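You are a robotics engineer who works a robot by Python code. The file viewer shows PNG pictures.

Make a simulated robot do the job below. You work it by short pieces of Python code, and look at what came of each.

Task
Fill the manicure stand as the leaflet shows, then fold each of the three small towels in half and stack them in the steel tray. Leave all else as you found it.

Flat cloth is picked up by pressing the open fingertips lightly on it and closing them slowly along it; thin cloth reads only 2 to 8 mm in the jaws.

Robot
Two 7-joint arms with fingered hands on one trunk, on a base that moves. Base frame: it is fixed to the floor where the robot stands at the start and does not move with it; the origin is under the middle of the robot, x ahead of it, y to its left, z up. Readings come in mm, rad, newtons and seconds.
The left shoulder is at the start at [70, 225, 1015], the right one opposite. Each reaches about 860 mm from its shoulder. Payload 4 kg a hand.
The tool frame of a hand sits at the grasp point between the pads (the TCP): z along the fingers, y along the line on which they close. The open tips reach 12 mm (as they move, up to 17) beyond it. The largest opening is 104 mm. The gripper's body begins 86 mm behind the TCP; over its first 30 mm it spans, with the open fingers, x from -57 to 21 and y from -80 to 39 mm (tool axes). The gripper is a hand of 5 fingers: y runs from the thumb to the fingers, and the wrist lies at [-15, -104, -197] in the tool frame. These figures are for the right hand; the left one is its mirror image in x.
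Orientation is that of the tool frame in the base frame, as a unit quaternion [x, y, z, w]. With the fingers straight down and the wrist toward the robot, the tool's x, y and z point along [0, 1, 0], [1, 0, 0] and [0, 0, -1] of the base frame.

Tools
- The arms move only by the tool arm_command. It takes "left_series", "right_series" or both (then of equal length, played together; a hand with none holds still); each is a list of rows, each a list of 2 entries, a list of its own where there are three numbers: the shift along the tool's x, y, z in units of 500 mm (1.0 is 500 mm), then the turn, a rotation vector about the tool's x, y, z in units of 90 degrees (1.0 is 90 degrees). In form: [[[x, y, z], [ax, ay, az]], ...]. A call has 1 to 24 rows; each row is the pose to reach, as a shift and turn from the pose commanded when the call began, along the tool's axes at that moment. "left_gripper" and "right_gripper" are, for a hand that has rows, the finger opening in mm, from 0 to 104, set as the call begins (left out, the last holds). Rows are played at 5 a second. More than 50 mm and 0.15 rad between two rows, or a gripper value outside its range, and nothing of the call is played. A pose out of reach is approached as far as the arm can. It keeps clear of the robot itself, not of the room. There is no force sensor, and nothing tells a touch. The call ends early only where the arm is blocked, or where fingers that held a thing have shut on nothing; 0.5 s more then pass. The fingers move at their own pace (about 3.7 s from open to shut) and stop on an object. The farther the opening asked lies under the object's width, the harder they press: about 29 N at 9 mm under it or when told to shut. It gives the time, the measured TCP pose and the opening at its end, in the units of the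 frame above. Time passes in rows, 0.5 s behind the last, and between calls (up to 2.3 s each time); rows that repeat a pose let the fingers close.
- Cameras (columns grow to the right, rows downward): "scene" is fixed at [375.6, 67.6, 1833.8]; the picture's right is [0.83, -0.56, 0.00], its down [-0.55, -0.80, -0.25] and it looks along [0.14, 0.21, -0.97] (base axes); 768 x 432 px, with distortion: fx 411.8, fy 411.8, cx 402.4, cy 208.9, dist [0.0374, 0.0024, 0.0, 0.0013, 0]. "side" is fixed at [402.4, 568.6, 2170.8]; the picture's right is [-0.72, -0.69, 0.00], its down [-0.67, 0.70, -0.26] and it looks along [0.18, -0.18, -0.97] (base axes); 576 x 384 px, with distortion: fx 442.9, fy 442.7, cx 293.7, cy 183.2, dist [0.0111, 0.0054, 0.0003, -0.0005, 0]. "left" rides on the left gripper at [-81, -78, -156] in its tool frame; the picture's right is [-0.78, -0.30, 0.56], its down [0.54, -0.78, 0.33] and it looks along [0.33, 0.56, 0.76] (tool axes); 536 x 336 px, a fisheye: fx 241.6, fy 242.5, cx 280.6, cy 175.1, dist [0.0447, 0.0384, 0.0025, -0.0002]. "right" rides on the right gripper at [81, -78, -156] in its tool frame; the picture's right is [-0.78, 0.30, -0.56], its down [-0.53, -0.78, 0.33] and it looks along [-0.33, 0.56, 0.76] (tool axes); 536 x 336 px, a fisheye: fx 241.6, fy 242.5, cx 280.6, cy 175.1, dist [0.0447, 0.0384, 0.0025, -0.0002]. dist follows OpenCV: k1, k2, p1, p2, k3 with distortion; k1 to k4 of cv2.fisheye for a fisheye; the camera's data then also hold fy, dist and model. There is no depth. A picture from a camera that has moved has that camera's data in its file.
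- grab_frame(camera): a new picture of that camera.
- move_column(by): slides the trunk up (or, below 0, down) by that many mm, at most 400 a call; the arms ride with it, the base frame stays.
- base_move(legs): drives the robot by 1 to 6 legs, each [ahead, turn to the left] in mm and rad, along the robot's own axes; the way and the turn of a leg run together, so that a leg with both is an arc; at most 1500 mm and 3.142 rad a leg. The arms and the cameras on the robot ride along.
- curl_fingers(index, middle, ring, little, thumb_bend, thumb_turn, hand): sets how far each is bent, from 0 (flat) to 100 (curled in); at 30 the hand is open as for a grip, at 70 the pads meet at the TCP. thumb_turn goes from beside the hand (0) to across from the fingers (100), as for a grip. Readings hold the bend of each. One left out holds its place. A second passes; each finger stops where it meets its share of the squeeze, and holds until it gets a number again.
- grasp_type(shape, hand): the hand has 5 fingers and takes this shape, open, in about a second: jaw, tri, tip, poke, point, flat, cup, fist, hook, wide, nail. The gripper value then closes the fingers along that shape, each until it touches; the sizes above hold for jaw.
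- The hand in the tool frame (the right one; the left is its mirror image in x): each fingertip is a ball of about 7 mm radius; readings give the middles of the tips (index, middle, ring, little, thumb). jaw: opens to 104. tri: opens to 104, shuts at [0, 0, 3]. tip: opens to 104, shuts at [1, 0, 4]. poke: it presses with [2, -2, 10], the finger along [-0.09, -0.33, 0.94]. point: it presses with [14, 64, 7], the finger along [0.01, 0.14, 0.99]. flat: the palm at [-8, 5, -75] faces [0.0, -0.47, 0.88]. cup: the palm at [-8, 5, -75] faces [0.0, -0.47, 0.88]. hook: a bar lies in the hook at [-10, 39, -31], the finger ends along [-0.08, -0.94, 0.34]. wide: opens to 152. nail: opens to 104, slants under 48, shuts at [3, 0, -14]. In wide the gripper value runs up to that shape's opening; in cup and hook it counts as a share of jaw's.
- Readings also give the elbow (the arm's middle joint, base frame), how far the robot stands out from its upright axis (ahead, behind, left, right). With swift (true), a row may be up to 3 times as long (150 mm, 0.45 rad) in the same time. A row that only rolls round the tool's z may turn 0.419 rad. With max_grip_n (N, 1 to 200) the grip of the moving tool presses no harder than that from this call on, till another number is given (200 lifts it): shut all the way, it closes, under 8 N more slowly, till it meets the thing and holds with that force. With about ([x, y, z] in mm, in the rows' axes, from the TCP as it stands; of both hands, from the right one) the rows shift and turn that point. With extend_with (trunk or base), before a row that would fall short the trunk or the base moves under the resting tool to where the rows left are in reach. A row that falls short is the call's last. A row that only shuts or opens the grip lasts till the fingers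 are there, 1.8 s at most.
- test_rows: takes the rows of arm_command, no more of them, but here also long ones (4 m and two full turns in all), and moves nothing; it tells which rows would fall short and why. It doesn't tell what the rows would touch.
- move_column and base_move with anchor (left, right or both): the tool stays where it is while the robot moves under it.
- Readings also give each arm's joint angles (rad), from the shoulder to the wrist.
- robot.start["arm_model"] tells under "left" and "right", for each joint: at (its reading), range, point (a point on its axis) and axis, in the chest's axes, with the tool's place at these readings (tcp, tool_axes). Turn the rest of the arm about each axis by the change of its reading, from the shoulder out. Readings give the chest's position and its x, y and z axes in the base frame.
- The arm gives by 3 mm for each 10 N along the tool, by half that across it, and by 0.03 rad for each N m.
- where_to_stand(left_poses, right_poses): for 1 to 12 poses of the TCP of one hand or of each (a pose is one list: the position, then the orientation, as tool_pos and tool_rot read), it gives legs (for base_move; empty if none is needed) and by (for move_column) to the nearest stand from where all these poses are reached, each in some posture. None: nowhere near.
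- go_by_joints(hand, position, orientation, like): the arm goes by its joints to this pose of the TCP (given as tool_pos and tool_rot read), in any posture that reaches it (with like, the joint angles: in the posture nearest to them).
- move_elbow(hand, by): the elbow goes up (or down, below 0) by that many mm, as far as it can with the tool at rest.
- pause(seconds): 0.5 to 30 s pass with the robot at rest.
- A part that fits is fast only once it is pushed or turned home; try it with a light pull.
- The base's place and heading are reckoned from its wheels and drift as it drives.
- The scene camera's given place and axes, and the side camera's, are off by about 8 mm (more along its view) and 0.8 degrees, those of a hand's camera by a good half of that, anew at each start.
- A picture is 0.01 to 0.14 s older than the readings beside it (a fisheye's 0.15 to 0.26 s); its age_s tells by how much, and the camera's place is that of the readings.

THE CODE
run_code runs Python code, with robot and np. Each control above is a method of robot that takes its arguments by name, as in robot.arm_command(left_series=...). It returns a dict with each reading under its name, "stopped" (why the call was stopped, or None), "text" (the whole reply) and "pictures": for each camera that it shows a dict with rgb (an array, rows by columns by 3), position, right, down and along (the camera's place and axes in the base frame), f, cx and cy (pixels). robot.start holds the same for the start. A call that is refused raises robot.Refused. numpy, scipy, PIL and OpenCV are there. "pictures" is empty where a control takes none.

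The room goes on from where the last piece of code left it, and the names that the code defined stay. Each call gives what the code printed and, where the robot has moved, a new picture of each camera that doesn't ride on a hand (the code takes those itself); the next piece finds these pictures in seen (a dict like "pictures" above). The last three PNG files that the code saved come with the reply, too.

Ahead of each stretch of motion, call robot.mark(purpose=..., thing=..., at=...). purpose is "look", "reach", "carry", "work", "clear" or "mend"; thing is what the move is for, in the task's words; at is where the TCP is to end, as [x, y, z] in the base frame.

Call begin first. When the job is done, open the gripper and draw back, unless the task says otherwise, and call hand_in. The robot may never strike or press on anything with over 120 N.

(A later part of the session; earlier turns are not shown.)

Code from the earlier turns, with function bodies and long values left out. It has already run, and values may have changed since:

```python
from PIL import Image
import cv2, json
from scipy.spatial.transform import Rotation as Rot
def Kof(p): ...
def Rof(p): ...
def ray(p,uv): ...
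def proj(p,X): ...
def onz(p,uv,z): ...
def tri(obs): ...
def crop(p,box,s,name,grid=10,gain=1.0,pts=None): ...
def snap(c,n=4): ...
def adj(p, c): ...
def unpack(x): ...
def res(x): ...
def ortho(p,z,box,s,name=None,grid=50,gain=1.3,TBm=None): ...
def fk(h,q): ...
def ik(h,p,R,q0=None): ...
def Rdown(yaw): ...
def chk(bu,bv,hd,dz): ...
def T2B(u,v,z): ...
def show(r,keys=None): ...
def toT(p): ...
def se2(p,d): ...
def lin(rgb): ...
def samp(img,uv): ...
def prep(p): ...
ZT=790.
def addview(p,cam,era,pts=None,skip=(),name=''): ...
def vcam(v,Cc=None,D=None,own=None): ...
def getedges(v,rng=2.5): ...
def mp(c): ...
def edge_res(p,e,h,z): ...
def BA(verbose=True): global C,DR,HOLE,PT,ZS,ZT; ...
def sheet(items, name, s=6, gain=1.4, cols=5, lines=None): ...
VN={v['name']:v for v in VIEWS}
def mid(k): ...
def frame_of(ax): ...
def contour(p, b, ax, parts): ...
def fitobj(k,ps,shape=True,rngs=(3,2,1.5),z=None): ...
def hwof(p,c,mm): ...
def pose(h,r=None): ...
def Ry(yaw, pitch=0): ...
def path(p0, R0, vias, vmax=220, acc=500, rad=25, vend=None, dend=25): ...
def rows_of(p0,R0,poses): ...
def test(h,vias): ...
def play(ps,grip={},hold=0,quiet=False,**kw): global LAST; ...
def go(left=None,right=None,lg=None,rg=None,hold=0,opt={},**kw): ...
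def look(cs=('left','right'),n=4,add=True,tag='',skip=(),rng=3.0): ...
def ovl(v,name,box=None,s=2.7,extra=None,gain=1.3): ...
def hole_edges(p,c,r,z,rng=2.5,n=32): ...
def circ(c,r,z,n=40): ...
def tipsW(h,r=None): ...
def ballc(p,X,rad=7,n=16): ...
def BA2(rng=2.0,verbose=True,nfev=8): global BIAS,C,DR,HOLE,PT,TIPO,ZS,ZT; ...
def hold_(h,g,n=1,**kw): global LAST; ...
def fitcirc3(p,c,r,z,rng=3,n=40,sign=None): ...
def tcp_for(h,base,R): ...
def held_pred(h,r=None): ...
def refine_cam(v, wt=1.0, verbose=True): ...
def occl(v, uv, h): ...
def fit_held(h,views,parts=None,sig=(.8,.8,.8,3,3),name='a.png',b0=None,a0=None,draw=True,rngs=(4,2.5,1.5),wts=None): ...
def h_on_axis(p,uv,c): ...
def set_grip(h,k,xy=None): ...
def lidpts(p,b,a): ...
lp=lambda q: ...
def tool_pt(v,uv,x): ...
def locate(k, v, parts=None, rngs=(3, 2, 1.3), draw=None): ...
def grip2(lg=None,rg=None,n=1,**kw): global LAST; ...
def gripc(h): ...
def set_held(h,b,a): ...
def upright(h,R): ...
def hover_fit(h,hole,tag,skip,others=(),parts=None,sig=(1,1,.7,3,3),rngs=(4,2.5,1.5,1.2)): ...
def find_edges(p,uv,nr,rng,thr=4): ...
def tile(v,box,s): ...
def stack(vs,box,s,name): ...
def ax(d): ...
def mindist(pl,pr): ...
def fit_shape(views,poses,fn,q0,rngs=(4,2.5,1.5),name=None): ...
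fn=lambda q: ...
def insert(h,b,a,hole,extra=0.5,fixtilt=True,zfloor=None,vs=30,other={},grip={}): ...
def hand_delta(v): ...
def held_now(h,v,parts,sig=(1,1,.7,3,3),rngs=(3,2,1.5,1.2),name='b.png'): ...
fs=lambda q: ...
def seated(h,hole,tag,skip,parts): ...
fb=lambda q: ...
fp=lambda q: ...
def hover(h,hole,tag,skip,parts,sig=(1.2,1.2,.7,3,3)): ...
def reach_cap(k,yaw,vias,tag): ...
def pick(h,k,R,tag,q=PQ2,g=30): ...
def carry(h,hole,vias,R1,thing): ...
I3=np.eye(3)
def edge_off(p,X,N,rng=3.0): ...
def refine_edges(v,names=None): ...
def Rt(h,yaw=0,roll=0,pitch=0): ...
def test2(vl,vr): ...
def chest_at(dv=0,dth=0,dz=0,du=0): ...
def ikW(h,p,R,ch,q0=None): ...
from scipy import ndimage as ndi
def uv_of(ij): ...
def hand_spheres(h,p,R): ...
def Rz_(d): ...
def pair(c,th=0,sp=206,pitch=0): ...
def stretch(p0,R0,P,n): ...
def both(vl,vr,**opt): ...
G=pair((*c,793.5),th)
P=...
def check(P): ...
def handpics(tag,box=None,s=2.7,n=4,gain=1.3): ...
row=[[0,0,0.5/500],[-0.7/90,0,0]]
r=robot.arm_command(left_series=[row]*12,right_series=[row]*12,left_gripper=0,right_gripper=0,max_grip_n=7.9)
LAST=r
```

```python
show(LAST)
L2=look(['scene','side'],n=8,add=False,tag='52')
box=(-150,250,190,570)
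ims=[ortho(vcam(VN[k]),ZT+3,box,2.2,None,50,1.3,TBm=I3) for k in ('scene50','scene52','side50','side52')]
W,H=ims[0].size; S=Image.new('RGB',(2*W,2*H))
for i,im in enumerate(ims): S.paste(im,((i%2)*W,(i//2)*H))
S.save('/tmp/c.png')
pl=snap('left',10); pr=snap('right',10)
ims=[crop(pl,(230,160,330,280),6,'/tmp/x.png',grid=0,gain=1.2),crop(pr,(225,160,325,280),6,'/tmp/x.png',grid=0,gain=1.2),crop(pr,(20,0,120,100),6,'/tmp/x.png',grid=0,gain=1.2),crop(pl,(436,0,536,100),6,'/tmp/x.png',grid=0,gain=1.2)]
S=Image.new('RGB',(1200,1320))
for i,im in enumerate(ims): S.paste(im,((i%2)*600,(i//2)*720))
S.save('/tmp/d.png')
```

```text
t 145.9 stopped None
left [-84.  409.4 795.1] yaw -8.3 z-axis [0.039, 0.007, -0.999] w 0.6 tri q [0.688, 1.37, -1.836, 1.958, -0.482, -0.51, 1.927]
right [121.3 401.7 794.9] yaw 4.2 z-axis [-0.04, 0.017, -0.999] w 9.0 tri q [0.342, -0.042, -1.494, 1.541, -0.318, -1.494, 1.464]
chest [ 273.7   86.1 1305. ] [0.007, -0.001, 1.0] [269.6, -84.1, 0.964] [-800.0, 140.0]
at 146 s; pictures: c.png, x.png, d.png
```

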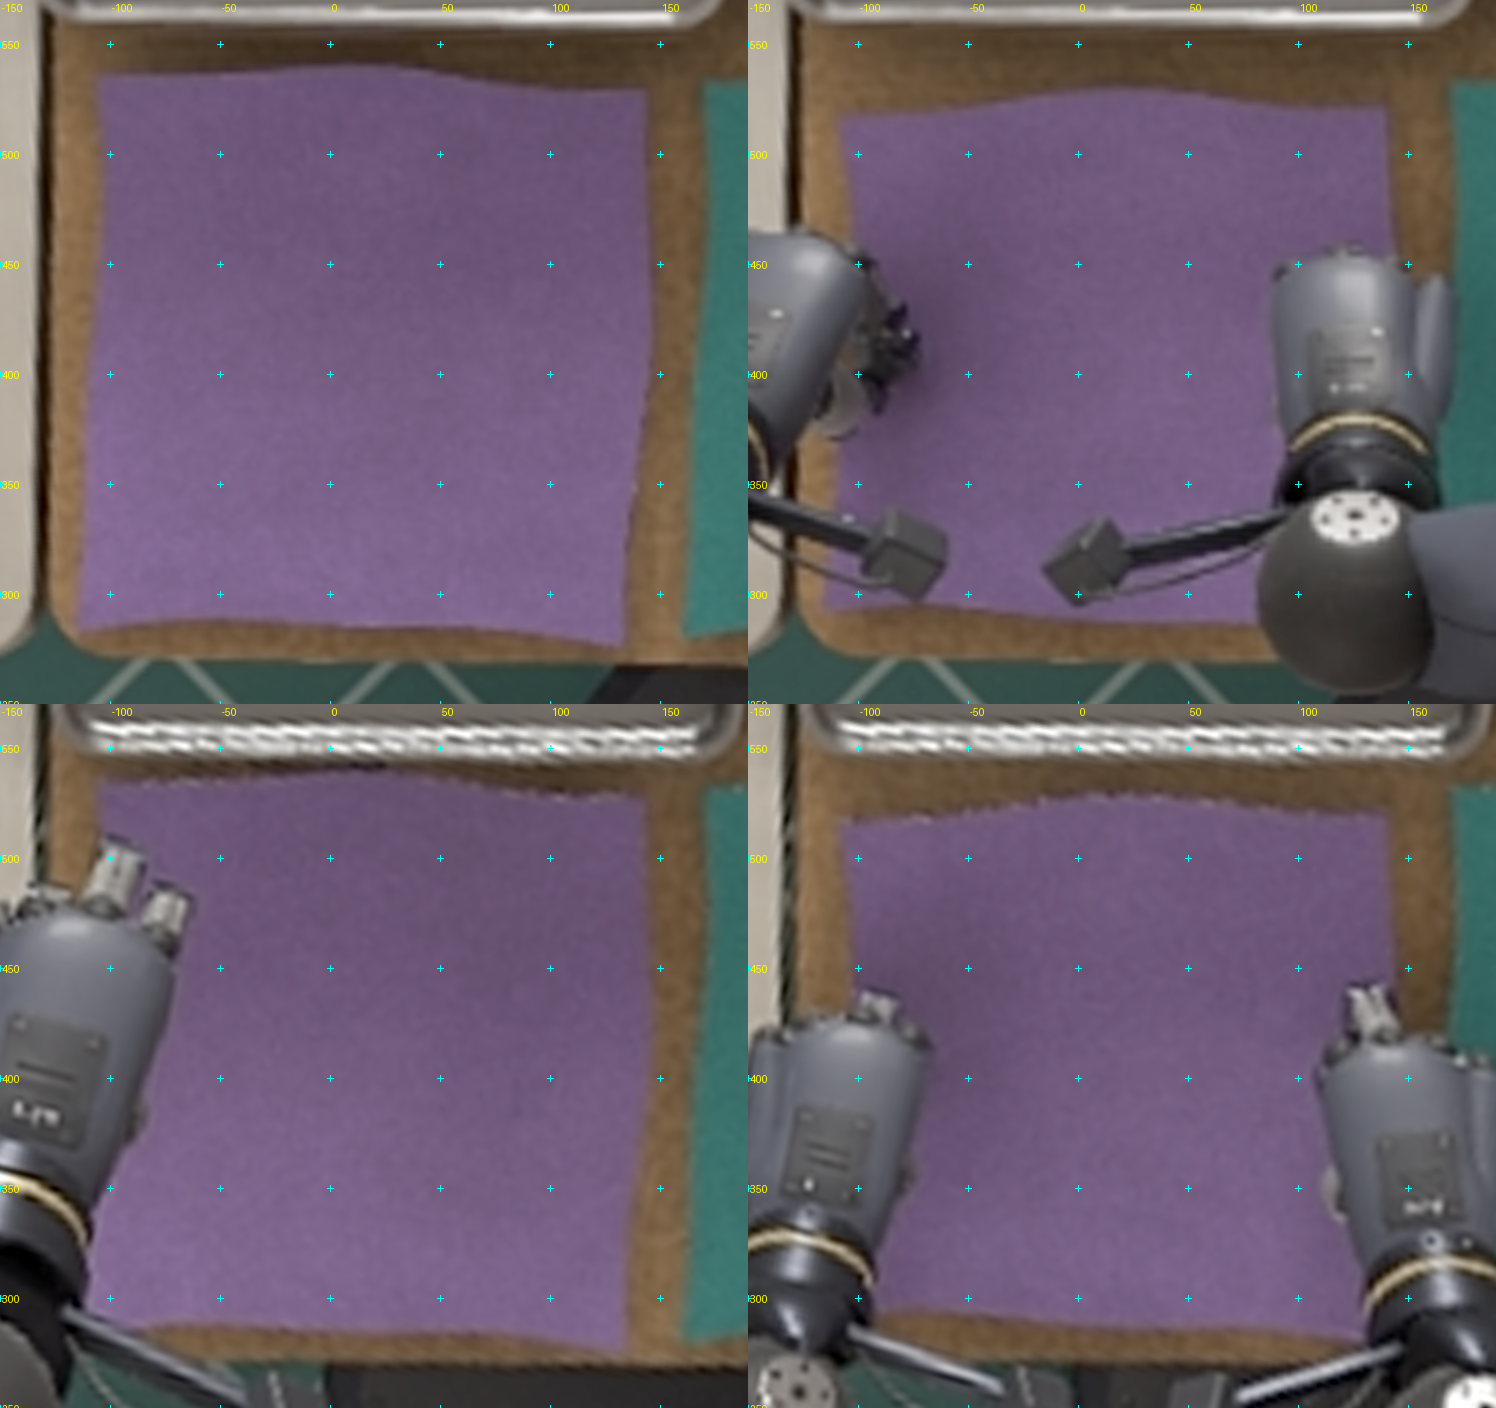

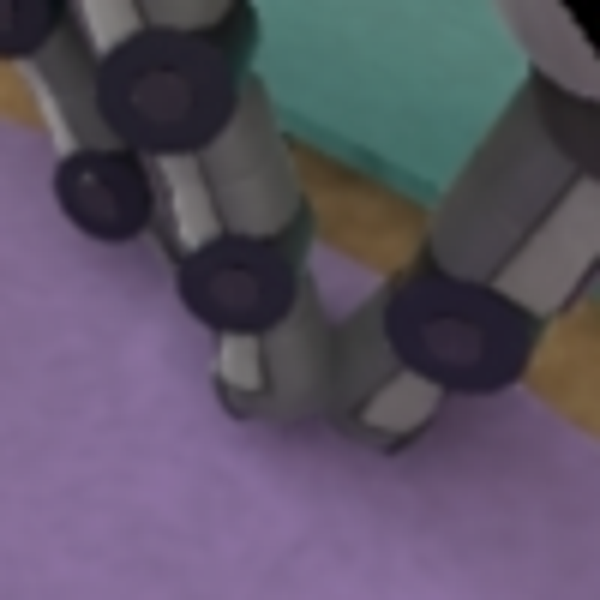

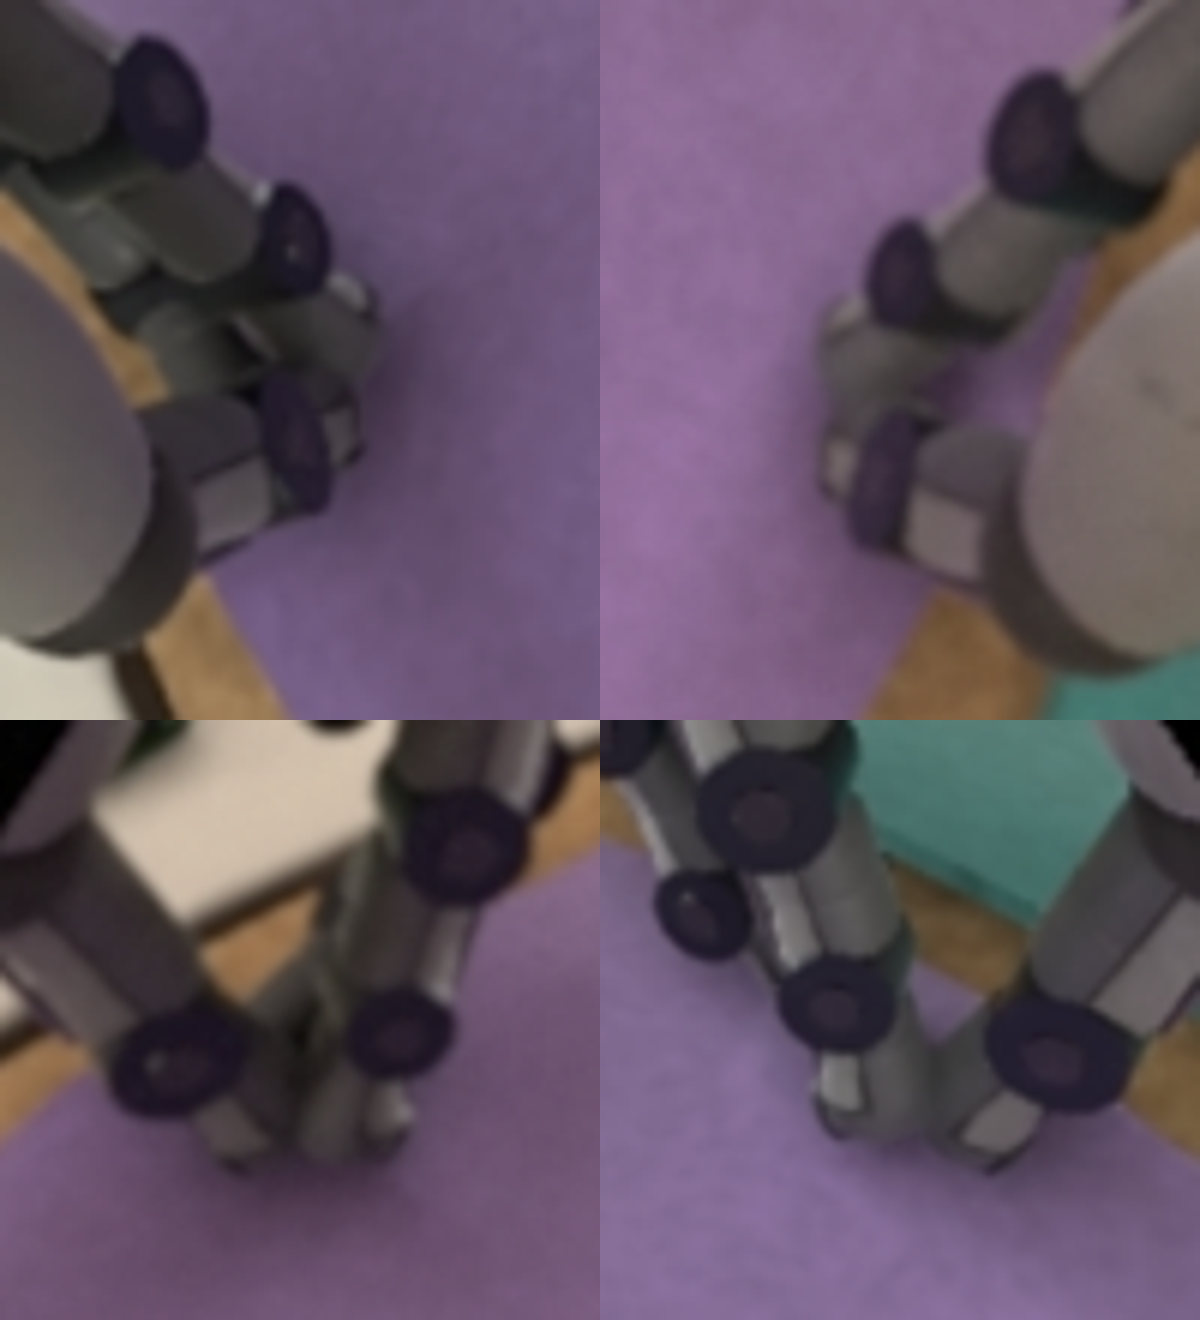

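```python
robot.mark(purpose='work',thing='purple towel',at=T2B(121,403,835))
P={}
for h in ('left','right'):
    p0,R0=pose(h); P[h]=[(p0,R0)]*3+[(p0+[0,0,z],R0) for z in (2,6,12,20,30,40)]
r=play(P,{'left':0,'right':0},max_grip_n=20)
L=handpics('53')
```

```text
rows 9 t 148.3 stopped stopped in row 9 (left hand): the held thing left the tool; the commanded pose is now the measured one chest [ 273.   87. 1305.]
left [-83.7 410.5 833.2] err [ 0.2  1.  -1.9] rot err deg [0.0, -0.0, -0.15] w 0.0 tips [[-8.1, 1.7, 3.8], [9.2, -3.8, 0.4], [-2.3, -3.7, 0.0]] q [0.74, 1.47, -1.83, 2.08, -0.34, -0.5, 1.78]
right [121.7 403.5 831.5] err [ 0.4  1.8 -3.4] rot err deg [0.04, -0.1, -0.14] w 4.7 tips [[8.2, 0.4, 3.2], [-9.1, 5.9, 0.8], [-1.6, -7.0, 0.6]] q [0.35, -0.04, -1.47, 1.65, -0.3, -1.59, 1.4]
["left joints allow a turn about the tool's z of: [5.061, -2.269]", "right joints allow a turn about the tool's z of: [0.175, -1.745]", 'stopped in row 9 (left hand): the held thing left the tool; the commanded pose is now the measured one']
at 148 s; pictures: scene, side, a.png, b.png
```

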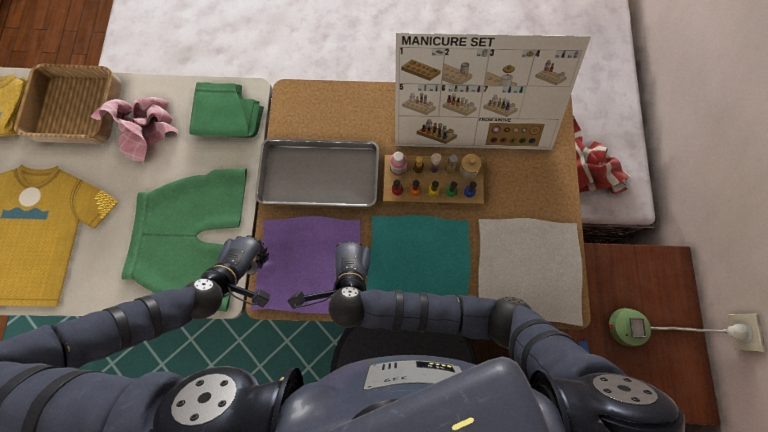

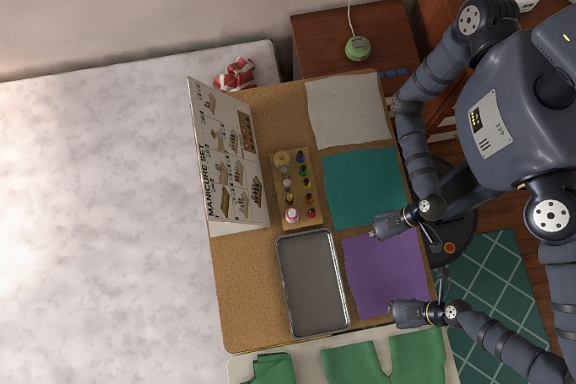

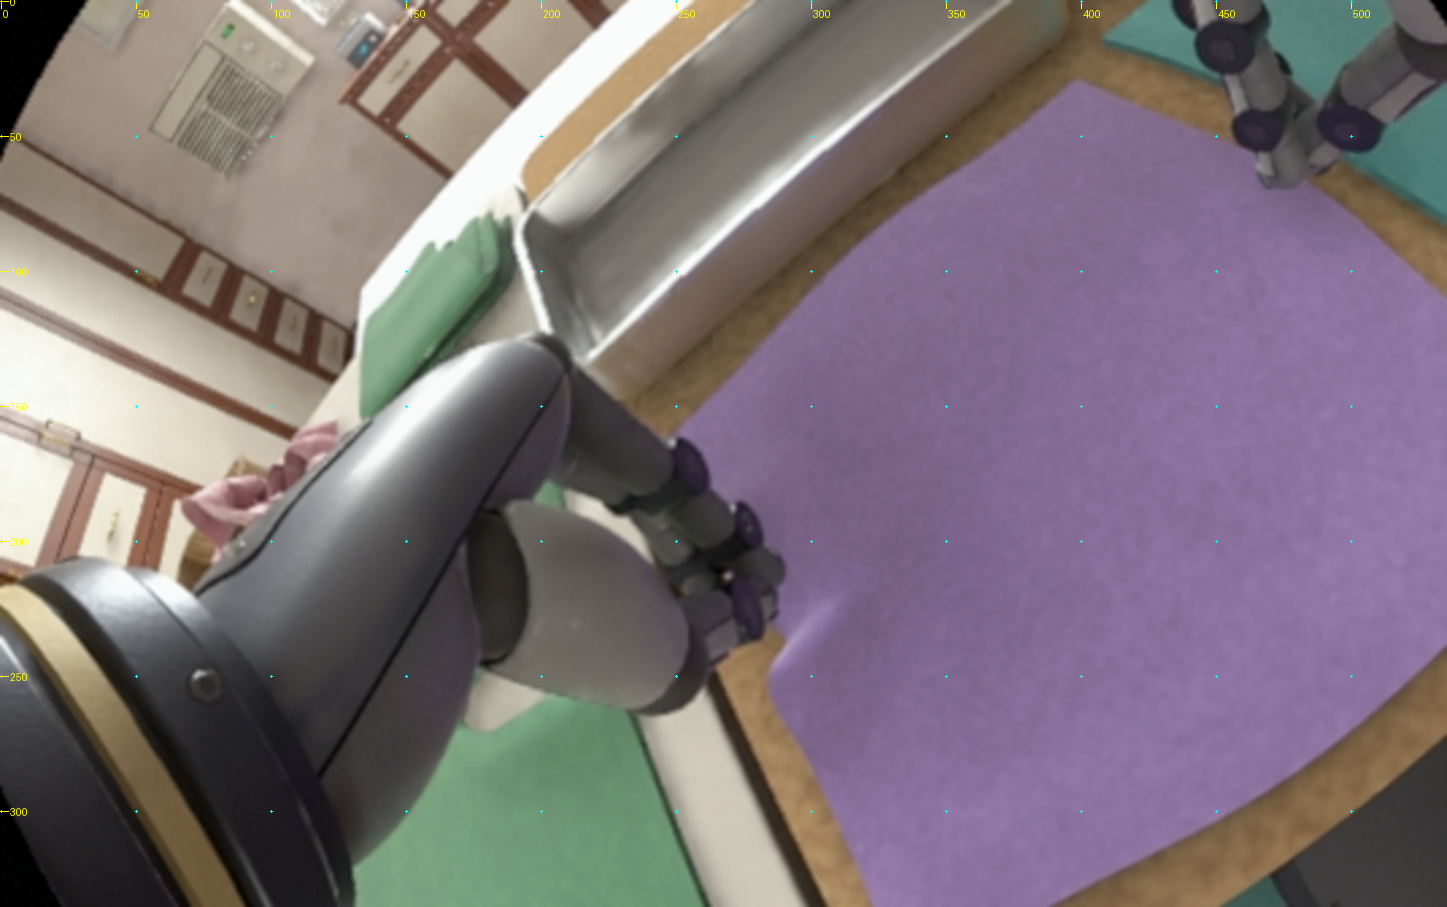

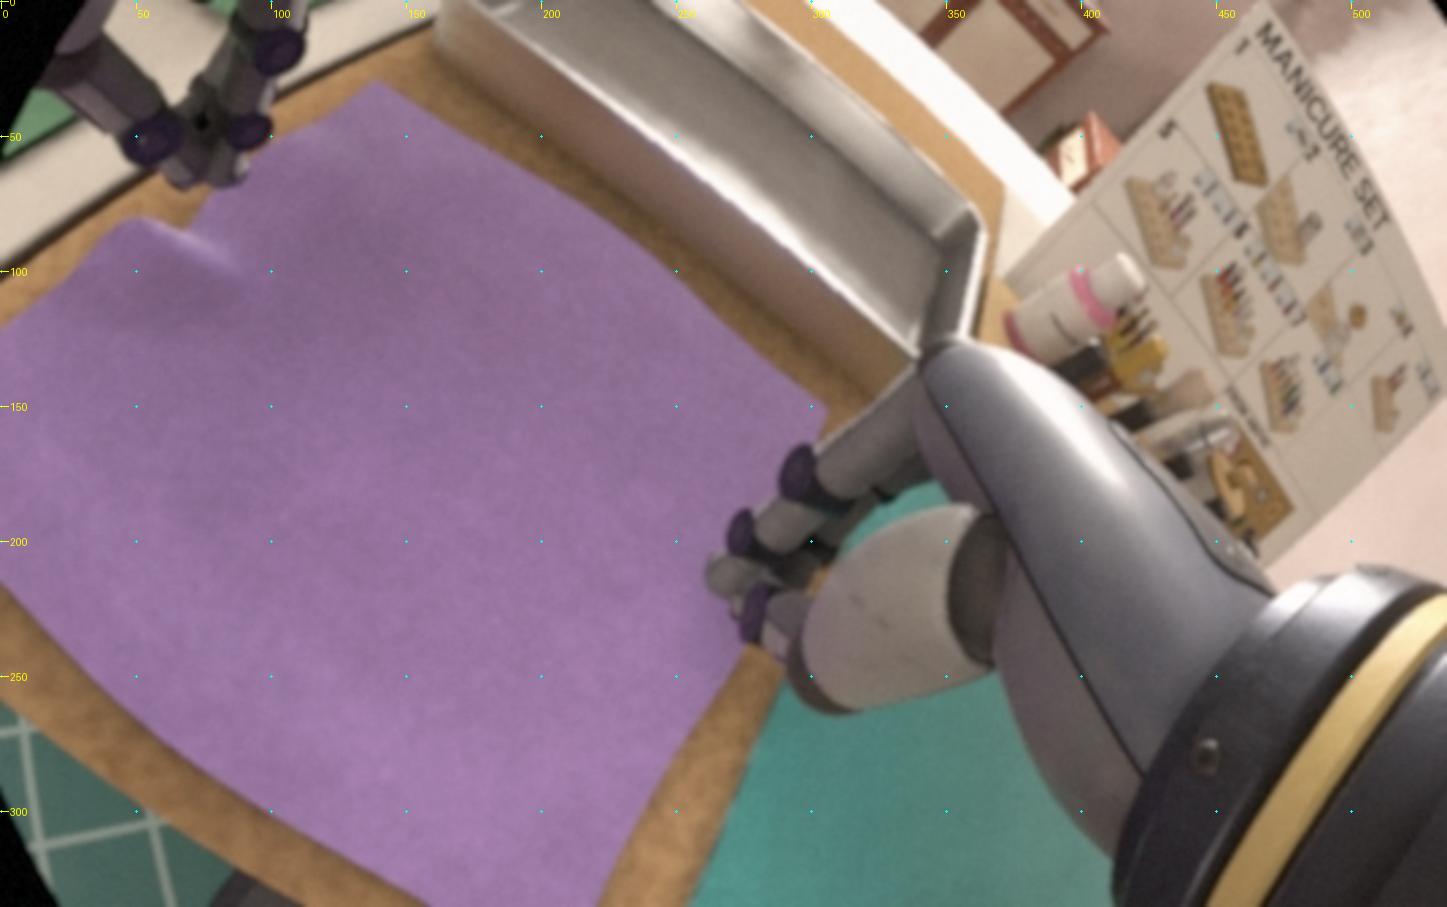

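```python
L2=look(['scene','side'],n=8,add=False,tag='53'); L=handpics('53',n=10)
box=(-150,250,190,570)
ims=[ortho(vcam(VN[k]),ZT+3,box,2.2,None,50,1.0,TBm=I3) for k in ('scene53','side53','left53','right53')]
W,H=ims[0].size; S=Image.new('RGB',(2*W,2*H))
for i,im in enumerate(ims): S.paste(im,((i%2)*W,(i//2)*H))
S.save('/tmp/c.png')
def enh(p,box,s,k=4):
    a=p['rgb'].astype(float); g=ndi.gaussian_filter(a.mean(2),.8); lo=ndi.gaussian_filter(g,25)
    o=np.clip(128+k*(g-np.median(g[box[1]:box[3],box[0]:box[2]])),0,255).astype(np.uint8)
    return Image.fromarray(o).crop(box).resize((int((box[2]-box[0])*s),int((box[3]-box[1])*s)),Image.BICUBIC).convert('RGB')
ims=[enh(VN['left52']['raw'],(236,0,536,336),2.2,5),enh(VN['right52']['raw'],(0,0,300,336),2.2,5),enh(VN['left53']['raw'],(236,0,536,336),2.2,5),enh(VN['right53']['raw'],(0,0,300,336),2.2,5)]
W,H=ims[0].size; S=Image.new('RGB',(2*W,2*H))
for i,im in enumerate(ims): S.paste(im,((i%2)*W,(i//2)*H))
S.save('/tmp/d.png')
```

```text
at 148 s; pictures: b.png, c.png, d.png
```

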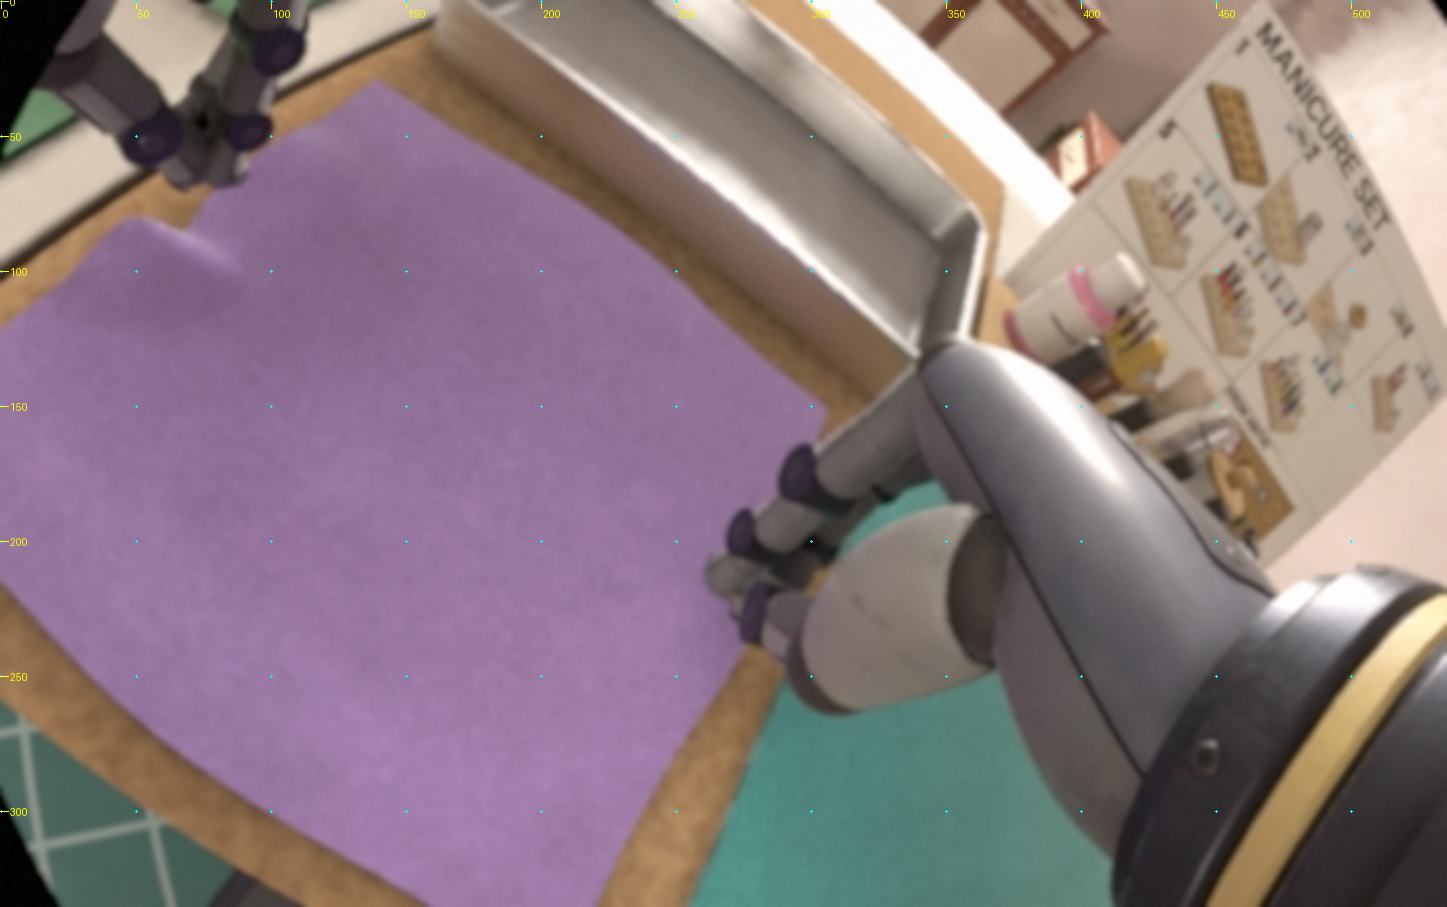

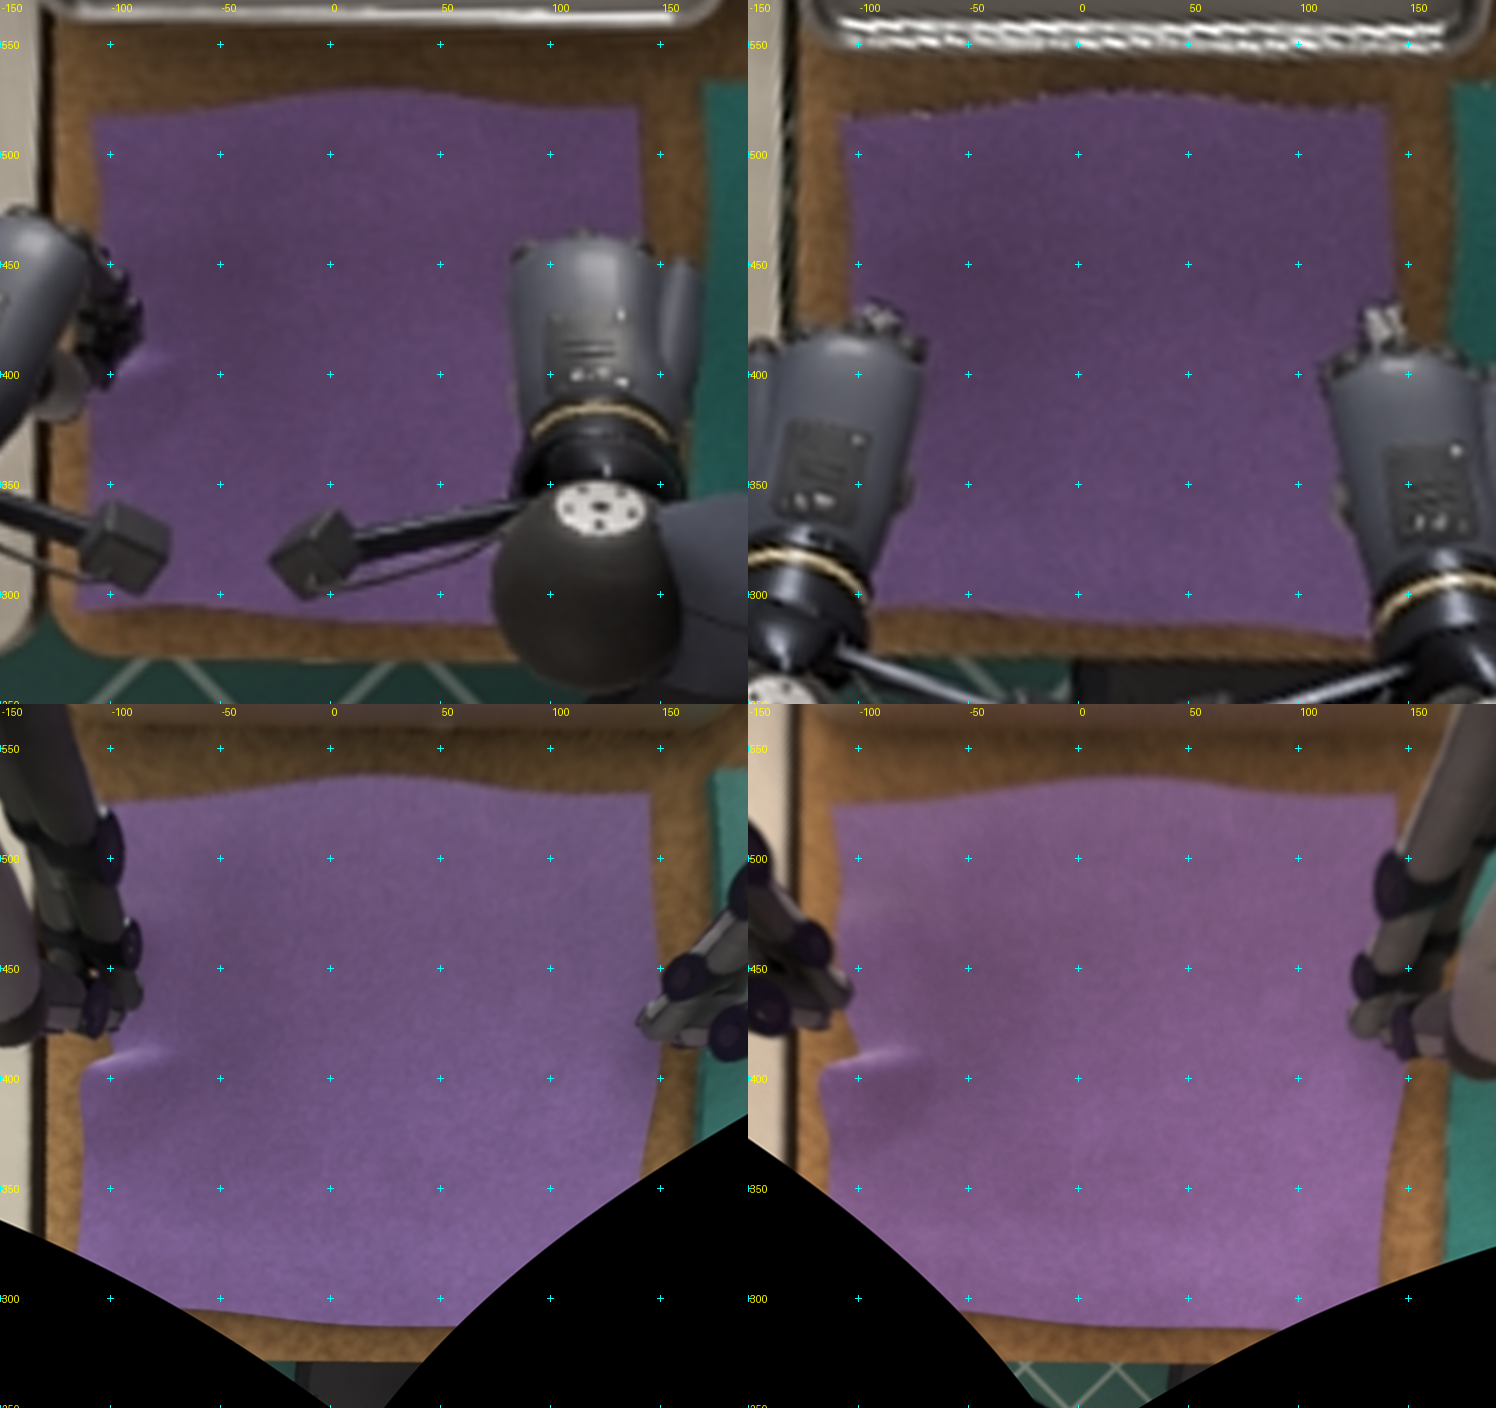

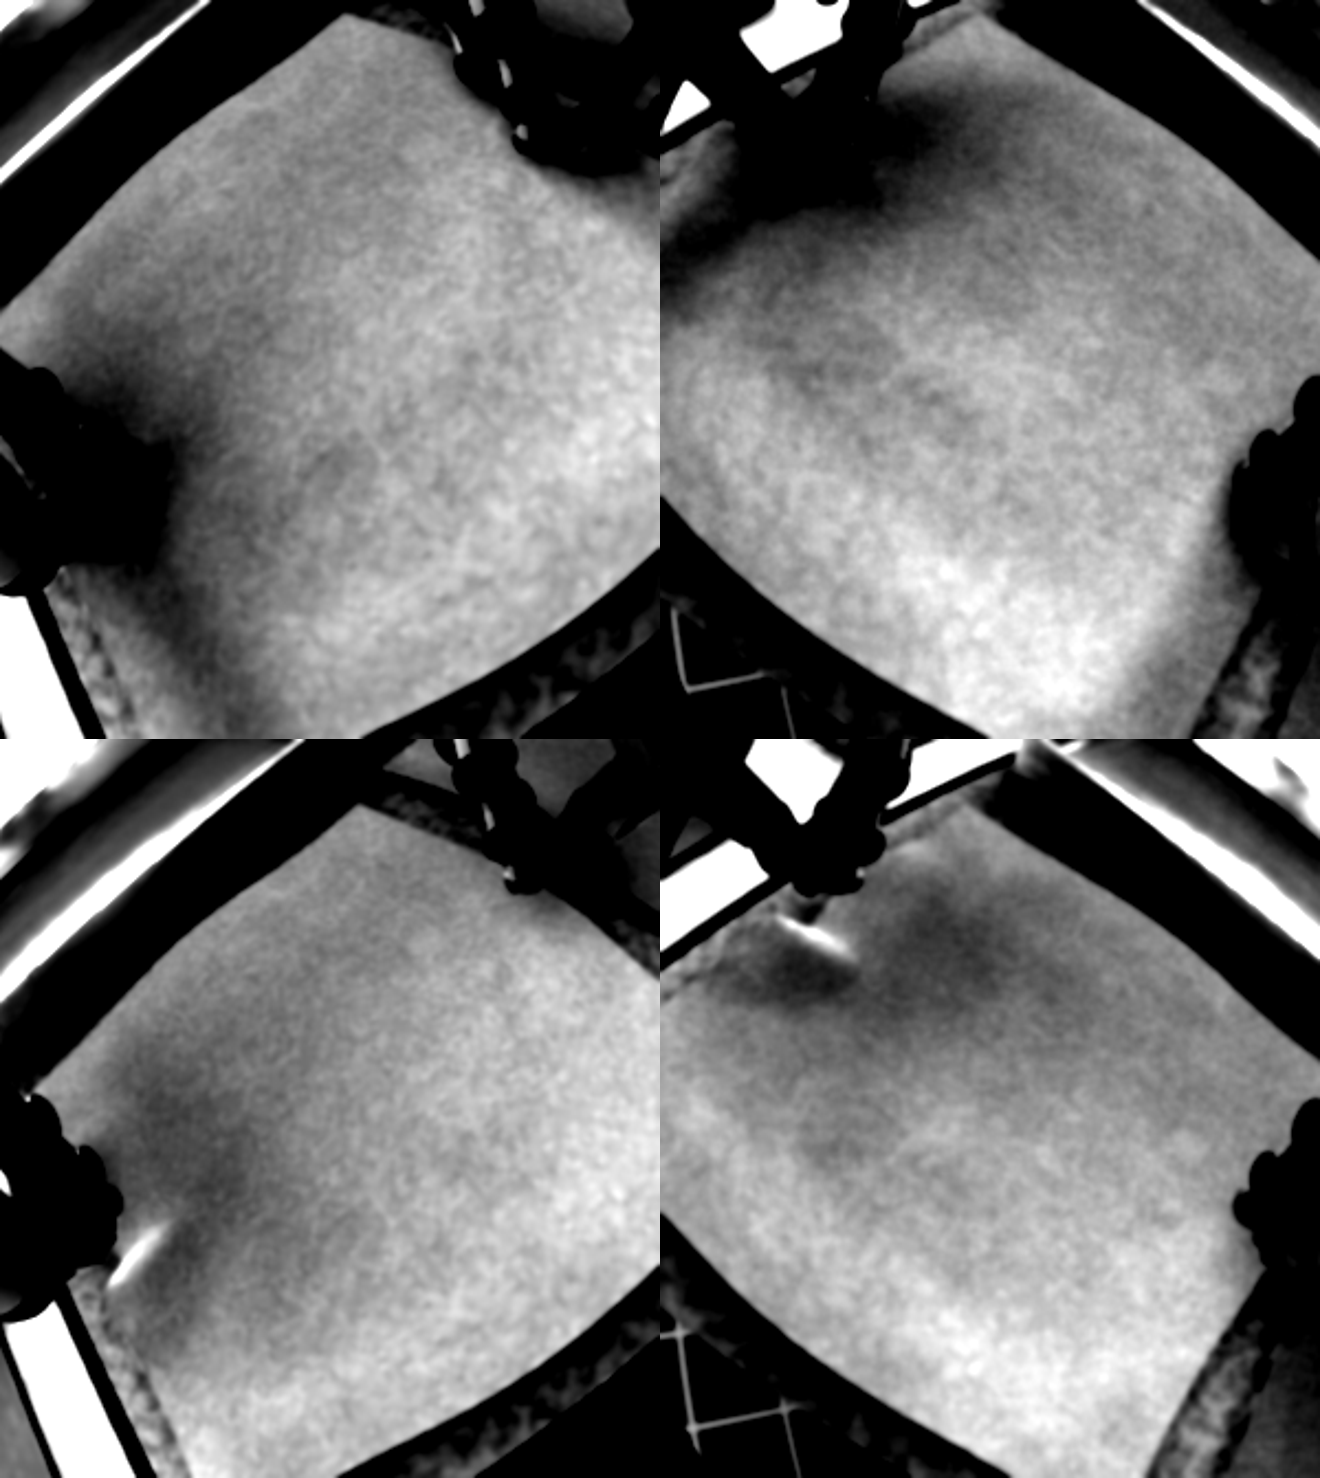

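```python
box=(-130,270,160,550); sc=2
def tex(k):
    a=ortho(vcam(VN[k]),ZT+3,box,sc,None,0,1,TBm=I3).astype(np.float32); g=np.log(a.sum(2)+5)
    m=((a[...,2]>a[...,1]*1.15)&(a.sum(2)>150)).astype(np.float32); m=ndi.binary_erosion(m,iterations=6).astype(np.float32)
    lo=ndi.gaussian_filter(g*m,10)/np.maximum(ndi.gaussian_filter(m,10),1e-3)
    return (ndi.gaussian_filter((g-lo)*m,1.5)).astype(np.float32),m
TX={k:tex(k) for k in ('left51','left52','right51','right52','left53','right53')}
def flow(k0,k1,us,vs,hw=(30,9),R=(8,24)):
    A,mA=TX[k0]; B,mB=TX[k1]
    for v in vs:
        line=[]
        for u in us:
            j=int((u-box[0])*sc); i=int((box[3]-v)*sc); wu,wv=hw[0]*sc,hw[1]*sc; ru,rv=R[0]*sc,R[1]*sc
            if i-wv-rv<0 or i+wv+rv>A.shape[0] or j-wu-ru<0 or j+wu+ru>A.shape[1] or mA[i-wv:i+wv,j-wu:j+wu].mean()<.8: line.append('      -      '); continue
            c=cv2.matchTemplate(B[i-wv-rv:i+wv+rv,j-wu-ru:j+wu+ru],A[i-wv:i+wv,j-wu:j+wu],cv2.TM_CCOEFF_NORMED); y,x=np.unravel_index(c.argmax(),c.shape)
            line.append(f'{(x-ru)/sc:4.1f},{-(y-rv)/sc:5.1f}({c.max():.1f})')
        print(v,' '.join(line))
print('left 51->52'); flow('left51','left52',(-50,-10,30,70),range(500,310,-10))
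print('right 51->52'); flow('right51','right52',(-50,-10,30,70),range(500,310,-10))
print('stereo 52'); flow('left52','right52',(-50,-10,30,70),range(480,340,-10),R=(12,8))
S=np.concatenate([np.concatenate([TX[k][0] for k in ks],1) for ks in (('left51','left52'),('right51','right52'))],0)
Image.fromarray(np.clip(128+S*6000,0,255).astype(np.uint8)).save('/tmp/a.png')
```

```text
left 51->52
500 -1.0,-13.0(0.6) -1.5,-10.5(0.7) -1.5, -8.5(0.8) -1.5, -7.0(0.8)
490 -1.0,-13.0(0.7) -1.5,-10.0(0.8) -1.5, -8.0(0.9) -1.5, -7.0(0.9)
480 -0.5,-12.5(0.7) -1.0, -9.5(0.8) -1.5, -7.5(0.9) -1.0, -7.0(0.9)
470       -       -1.0, -9.5(0.8) -1.0, -7.5(0.9) -1.0, -6.5(0.9)
460       -       -1.0, -9.0(0.8) -0.5, -7.0(0.9) -0.5, -6.5(0.9)
450       -       -0.5, -8.0(0.8) -0.5, -7.0(0.9) -0.5, -6.5(0.8)
440       -       -0.5, -7.0(0.8) -0.5, -6.5(0.9) -0.5, -6.5(0.8)
430  1.0, -7.5(0.5)  0.0, -6.0(0.8)  0.0, -5.5(0.9)  0.0, -6.5(0.8)
420  3.5,-22.0(0.5)  1.0, -5.5(0.8)  0.5, -5.0(0.9)  0.5, -6.0(0.7)
410  5.5,  3.5(0.4)  1.5, -4.0(0.8)  1.0, -4.5(0.9)  1.0, -5.5(0.8)
400  1.5, 16.0(0.4)  1.0, -2.5(0.8)  1.0, -3.0(0.8)  1.0, -4.5(0.8)
390  0.5, 11.0(0.4)  0.5, -1.5(0.9)  0.5, -2.5(0.9)  0.5, -3.5(0.7)
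380 -3.0, 10.0(0.6)  0.0, -1.0(0.9)  0.5, -1.5(0.9)  0.5, -2.5(0.8)
370  8.0, 20.0(0.5)  0.0, -0.5(0.9)  0.5, -1.0(0.9)  0.5, -1.5(0.9)
360  0.5,  2.0(0.5)  0.0,  0.0(0.9)  0.0, -0.5(0.9)  0.5, -0.5(0.8)
350  0.0,  3.0(0.7)  0.0,  1.0(0.9)  0.0,  0.0(0.9)  0.0,  0.0(0.8)
340  0.0,  3.5(0.7)  0.0,  1.5(0.9)  0.0,  0.5(0.9)  0.0,  0.5(0.8)
330 -0.5,  4.5(0.6)  0.0,  2.0(0.8) -0.5,  1.0(0.8)       -      
320  0.0,  4.5(0.7) -0.5,  2.5(0.8) -0.5,  1.5(0.9)       -      
right 51->52
500 -0.5,-14.5(0.5) -1.5,-11.5(0.5) -1.5, -9.0(0.7) -1.5, -8.0(0.7)
490 -0.5,-14.0(0.5) -1.0,-10.5(0.6) -1.5, -8.5(0.8) -1.5, -8.0(0.7)
480 -0.5,-13.5(0.5) -1.0,-10.5(0.6) -1.5, -8.0(0.7) -1.0, -7.5(0.7)
470  0.0,-13.0(0.5) -1.0,-10.0(0.6) -1.0, -8.0(0.7) -1.0, -7.5(0.7)
460  0.0,-12.5(0.4) -1.0, -9.0(0.7) -0.5, -7.5(0.8) -0.5, -7.0(0.8)
450       -       -0.5, -8.0(0.7) -0.5, -7.0(0.8) -0.5, -7.0(0.8)
440       -       -0.5, -7.5(0.7) -0.5, -7.0(0.8) -0.5, -7.0(0.8)
430 -3.5, -7.5(0.3)  0.5, -6.5(0.7)  0.0, -6.0(0.8)  0.0, -6.5(0.8)
420  0.5,-21.5(0.5)  1.0, -5.5(0.7)  0.5, -5.5(0.8)  0.5, -6.5(0.7)
410  1.5,-11.0(0.5)  1.5, -4.5(0.7)  1.0, -4.5(0.8)  1.0, -6.0(0.7)
400 -4.0,-17.5(0.6)  1.0, -3.0(0.6)  0.5, -3.0(0.8)  1.0, -4.5(0.7)
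390  0.5, 11.5(0.5)  0.5, -1.5(0.7)  0.5, -2.5(0.8)  0.5, -3.5(0.7)
380 -0.5,  1.5(0.5)  0.0, -1.0(0.8)  0.5, -2.0(0.8)  0.5, -2.5(0.8)
370  6.0, 23.5(0.5)  0.0, -0.5(0.8)  0.0, -1.0(0.9)  0.0, -2.0(0.8)
360  0.5,  2.0(0.6)  0.0,  0.0(0.8)  0.0, -0.5(0.9)  0.0, -1.0(0.8)
350  0.0,  3.5(0.7)  0.0,  0.5(0.8)  0.0,  0.0(0.9)  0.0,  0.0(0.8)
340  0.0,  3.5(0.6)  0.0,  1.0(0.8)  0.0,  0.5(0.8)  0.0,  1.0(0.8)
330       -       -0.5,  1.5(0.7) -0.5,  0.5(0.8) -0.5,  1.0(0.8)
320       -       -0.5,  2.0(0.8) -0.5,  1.0(0.8) -0.5,  1.5(0.8)
stereo 52
480  1.5,  0.0(0.8)  2.0,  0.0(0.8)  2.0,  0.0(0.8)  2.5, -0.5(0.8)
470  1.5,  0.0(0.7)  2.0,  0.0(0.8)  2.0, -0.5(0.8)  2.5,  0.0(0.8)
460  1.5,  0.0(0.7)  1.5,  0.0(0.9)  2.0,  0.0(0.8)  2.5,  0.0(0.8)
450  1.5,  0.0(0.7)  1.5,  0.0(0.9)  2.0,  0.0(0.9)  2.5,  0.0(0.9)
440  1.5,  0.0(0.6)  1.5,  0.0(0.9)  2.0,  0.0(0.9)  2.5,  0.0(0.9)
430  1.5,  0.0(0.5)  1.5,  0.0(0.8)  2.0,  0.0(0.9)  2.5,  0.0(0.9)
420 -4.5,  2.0(0.6)  2.0,  0.0(0.9)  2.0, -0.5(0.9)  2.5, -0.5(0.8)
410  0.0, -0.5(0.8)  1.5,  0.0(0.9)  2.0,  0.0(0.9)  2.5, -0.5(0.9)
400  0.5,  0.5(0.9)  1.5,  0.0(0.8)  2.0, -0.5(0.8)  2.5, -0.5(0.8)
390  0.5,  0.5(0.8)  1.5, -0.5(0.8)  2.0, -0.5(0.9)  2.5, -0.5(0.8)
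380  1.5,  0.0(0.8)  2.0, -0.5(0.9)  2.0, -0.5(0.9)  2.5, -0.5(0.8)
370  1.5, -0.5(0.8)  1.5, -0.5(0.9)  2.0, -0.5(0.8)  2.5, -0.5(0.8)
360  1.5,  0.0(0.8)  1.5, -0.5(0.9)  2.0, -0.5(0.8)  2.5, -0.5(0.8)
350  1.0, -0.5(0.8)  1.5, -0.5(0.9)  2.0, -1.0(0.9)  2.5, -1.0(0.8)
at 148 s; pictures: a.png
```

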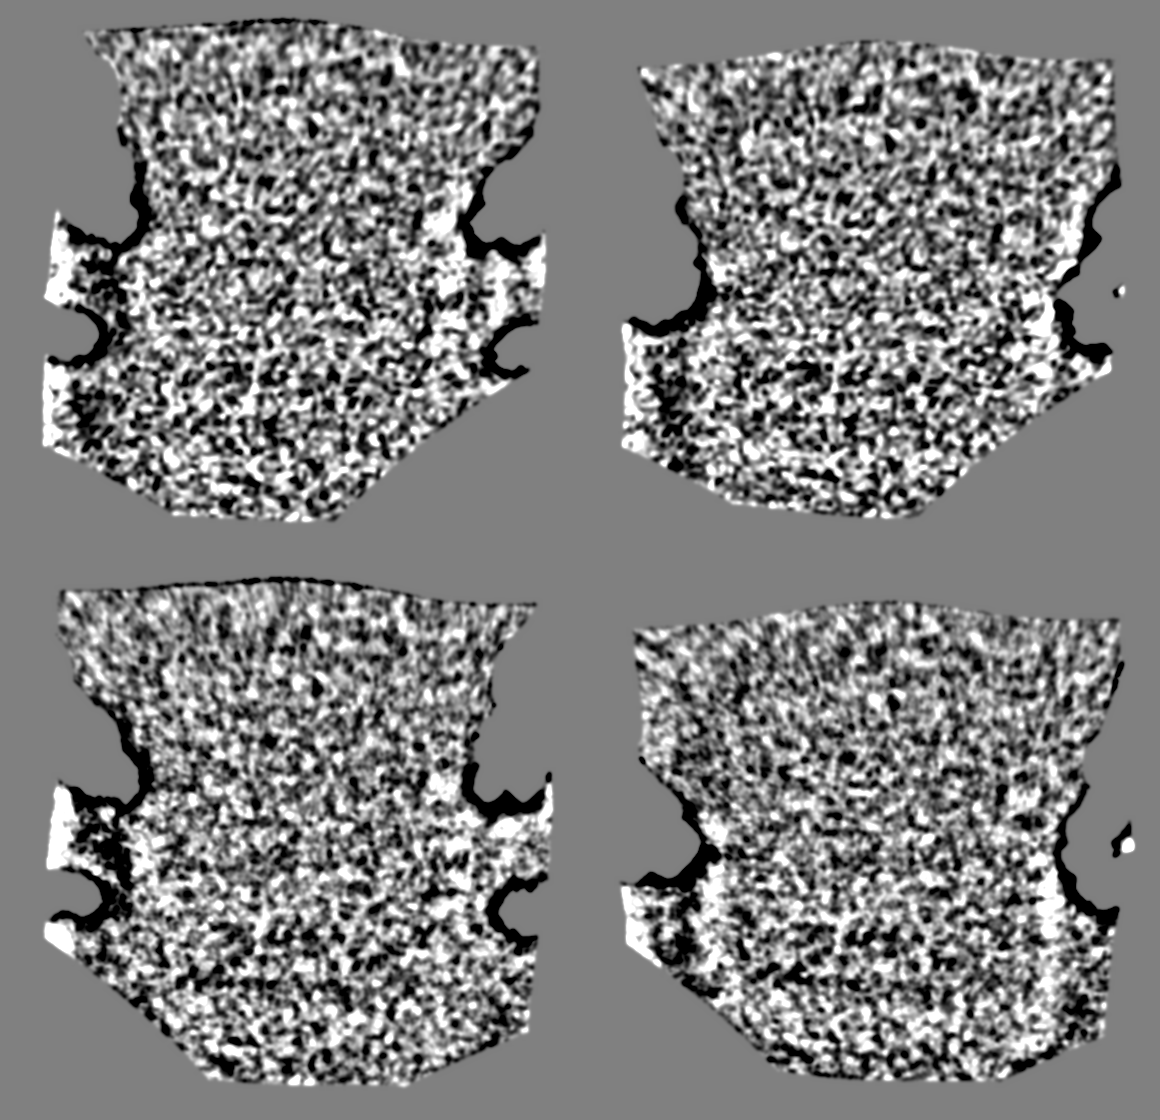

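```python
def fixview(k,zc=ZT+3):
    # lag of the picture: slide the camera along z until the tray rim/teal edge agree (simple: use given dz)
    pass
def texv(p,z=ZT+3,sig=1.2):
    a=ortho(p,z,box,sc,None,0,1,TBm=I3).astype(np.float32); g=np.log(a.sum(2)+5)
    m=((a[...,2]>a[...,1]*1.15)&(a.sum(2)>150)).astype(np.float32); m=ndi.binary_erosion(ndi.binary_opening(m,iterations=8),iterations=4).astype(np.float32)
    lo=ndi.gaussian_filter(g*m,5)/np.maximum(ndi.gaussian_filter(m,5),1e-3)
    return np.clip(ndi.gaussian_filter((g-lo)*m,sig),-.015,.015).astype(np.float32),m
box=(-150,250,180,570)
for dz in (0,-3,-6,-9):
    for cam in ('left','right'):
        p=dict(vcam(VN[cam+'53'])); p['position']=p['position']+[0,0,dz]; TX[cam+'53']=texv(p); TX[cam+'52']=texv(vcam(VN[cam+'52']))
        print(dz,cam); flow(cam+'52',cam+'53',(-10,70),(490,350),R=(10,10))
```

```text
0 left
490  0.5,  4.5(0.9)  2.5,  4.5(0.8)
350  0.5,  0.5(0.9)  3.0,  1.0(0.9)
0 right
490 -1.5,  4.0(0.7)  0.0,  4.5(0.6)
350 -1.0,  1.0(0.8)  0.5,  1.5(0.8)
-3 left
490  0.5,  2.0(0.9)  1.0,  2.0(0.9)
350  0.5,  0.0(0.9)  1.5,  0.5(0.9)
-3 right
490 -0.5,  1.5(0.7)  0.0,  2.0(0.7)
350  0.0,  0.5(0.9)  0.0,  1.0(0.8)
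-6 left
490  0.0, -0.5(0.9)  0.0, -0.5(0.9)
350  0.0, -0.5(0.9)  0.0,  0.0(0.9)
-6 right
490  0.5, -1.0(0.7) -0.5, -1.0(0.7)
350  1.0,  0.0(0.8)  0.0,  0.5(0.8)
-9 left
490  0.0, -3.5(0.9) -1.5, -3.0(0.9)
350  0.0, -1.0(0.9) -1.5, -0.5(0.9)
-9 right
490  1.5, -3.5(0.7) -0.5, -3.5(0.6)
350  1.5, -0.5(0.8)  0.0,  0.0(0.8)
at 148 s; pictures: none, as the robot has not moved
```

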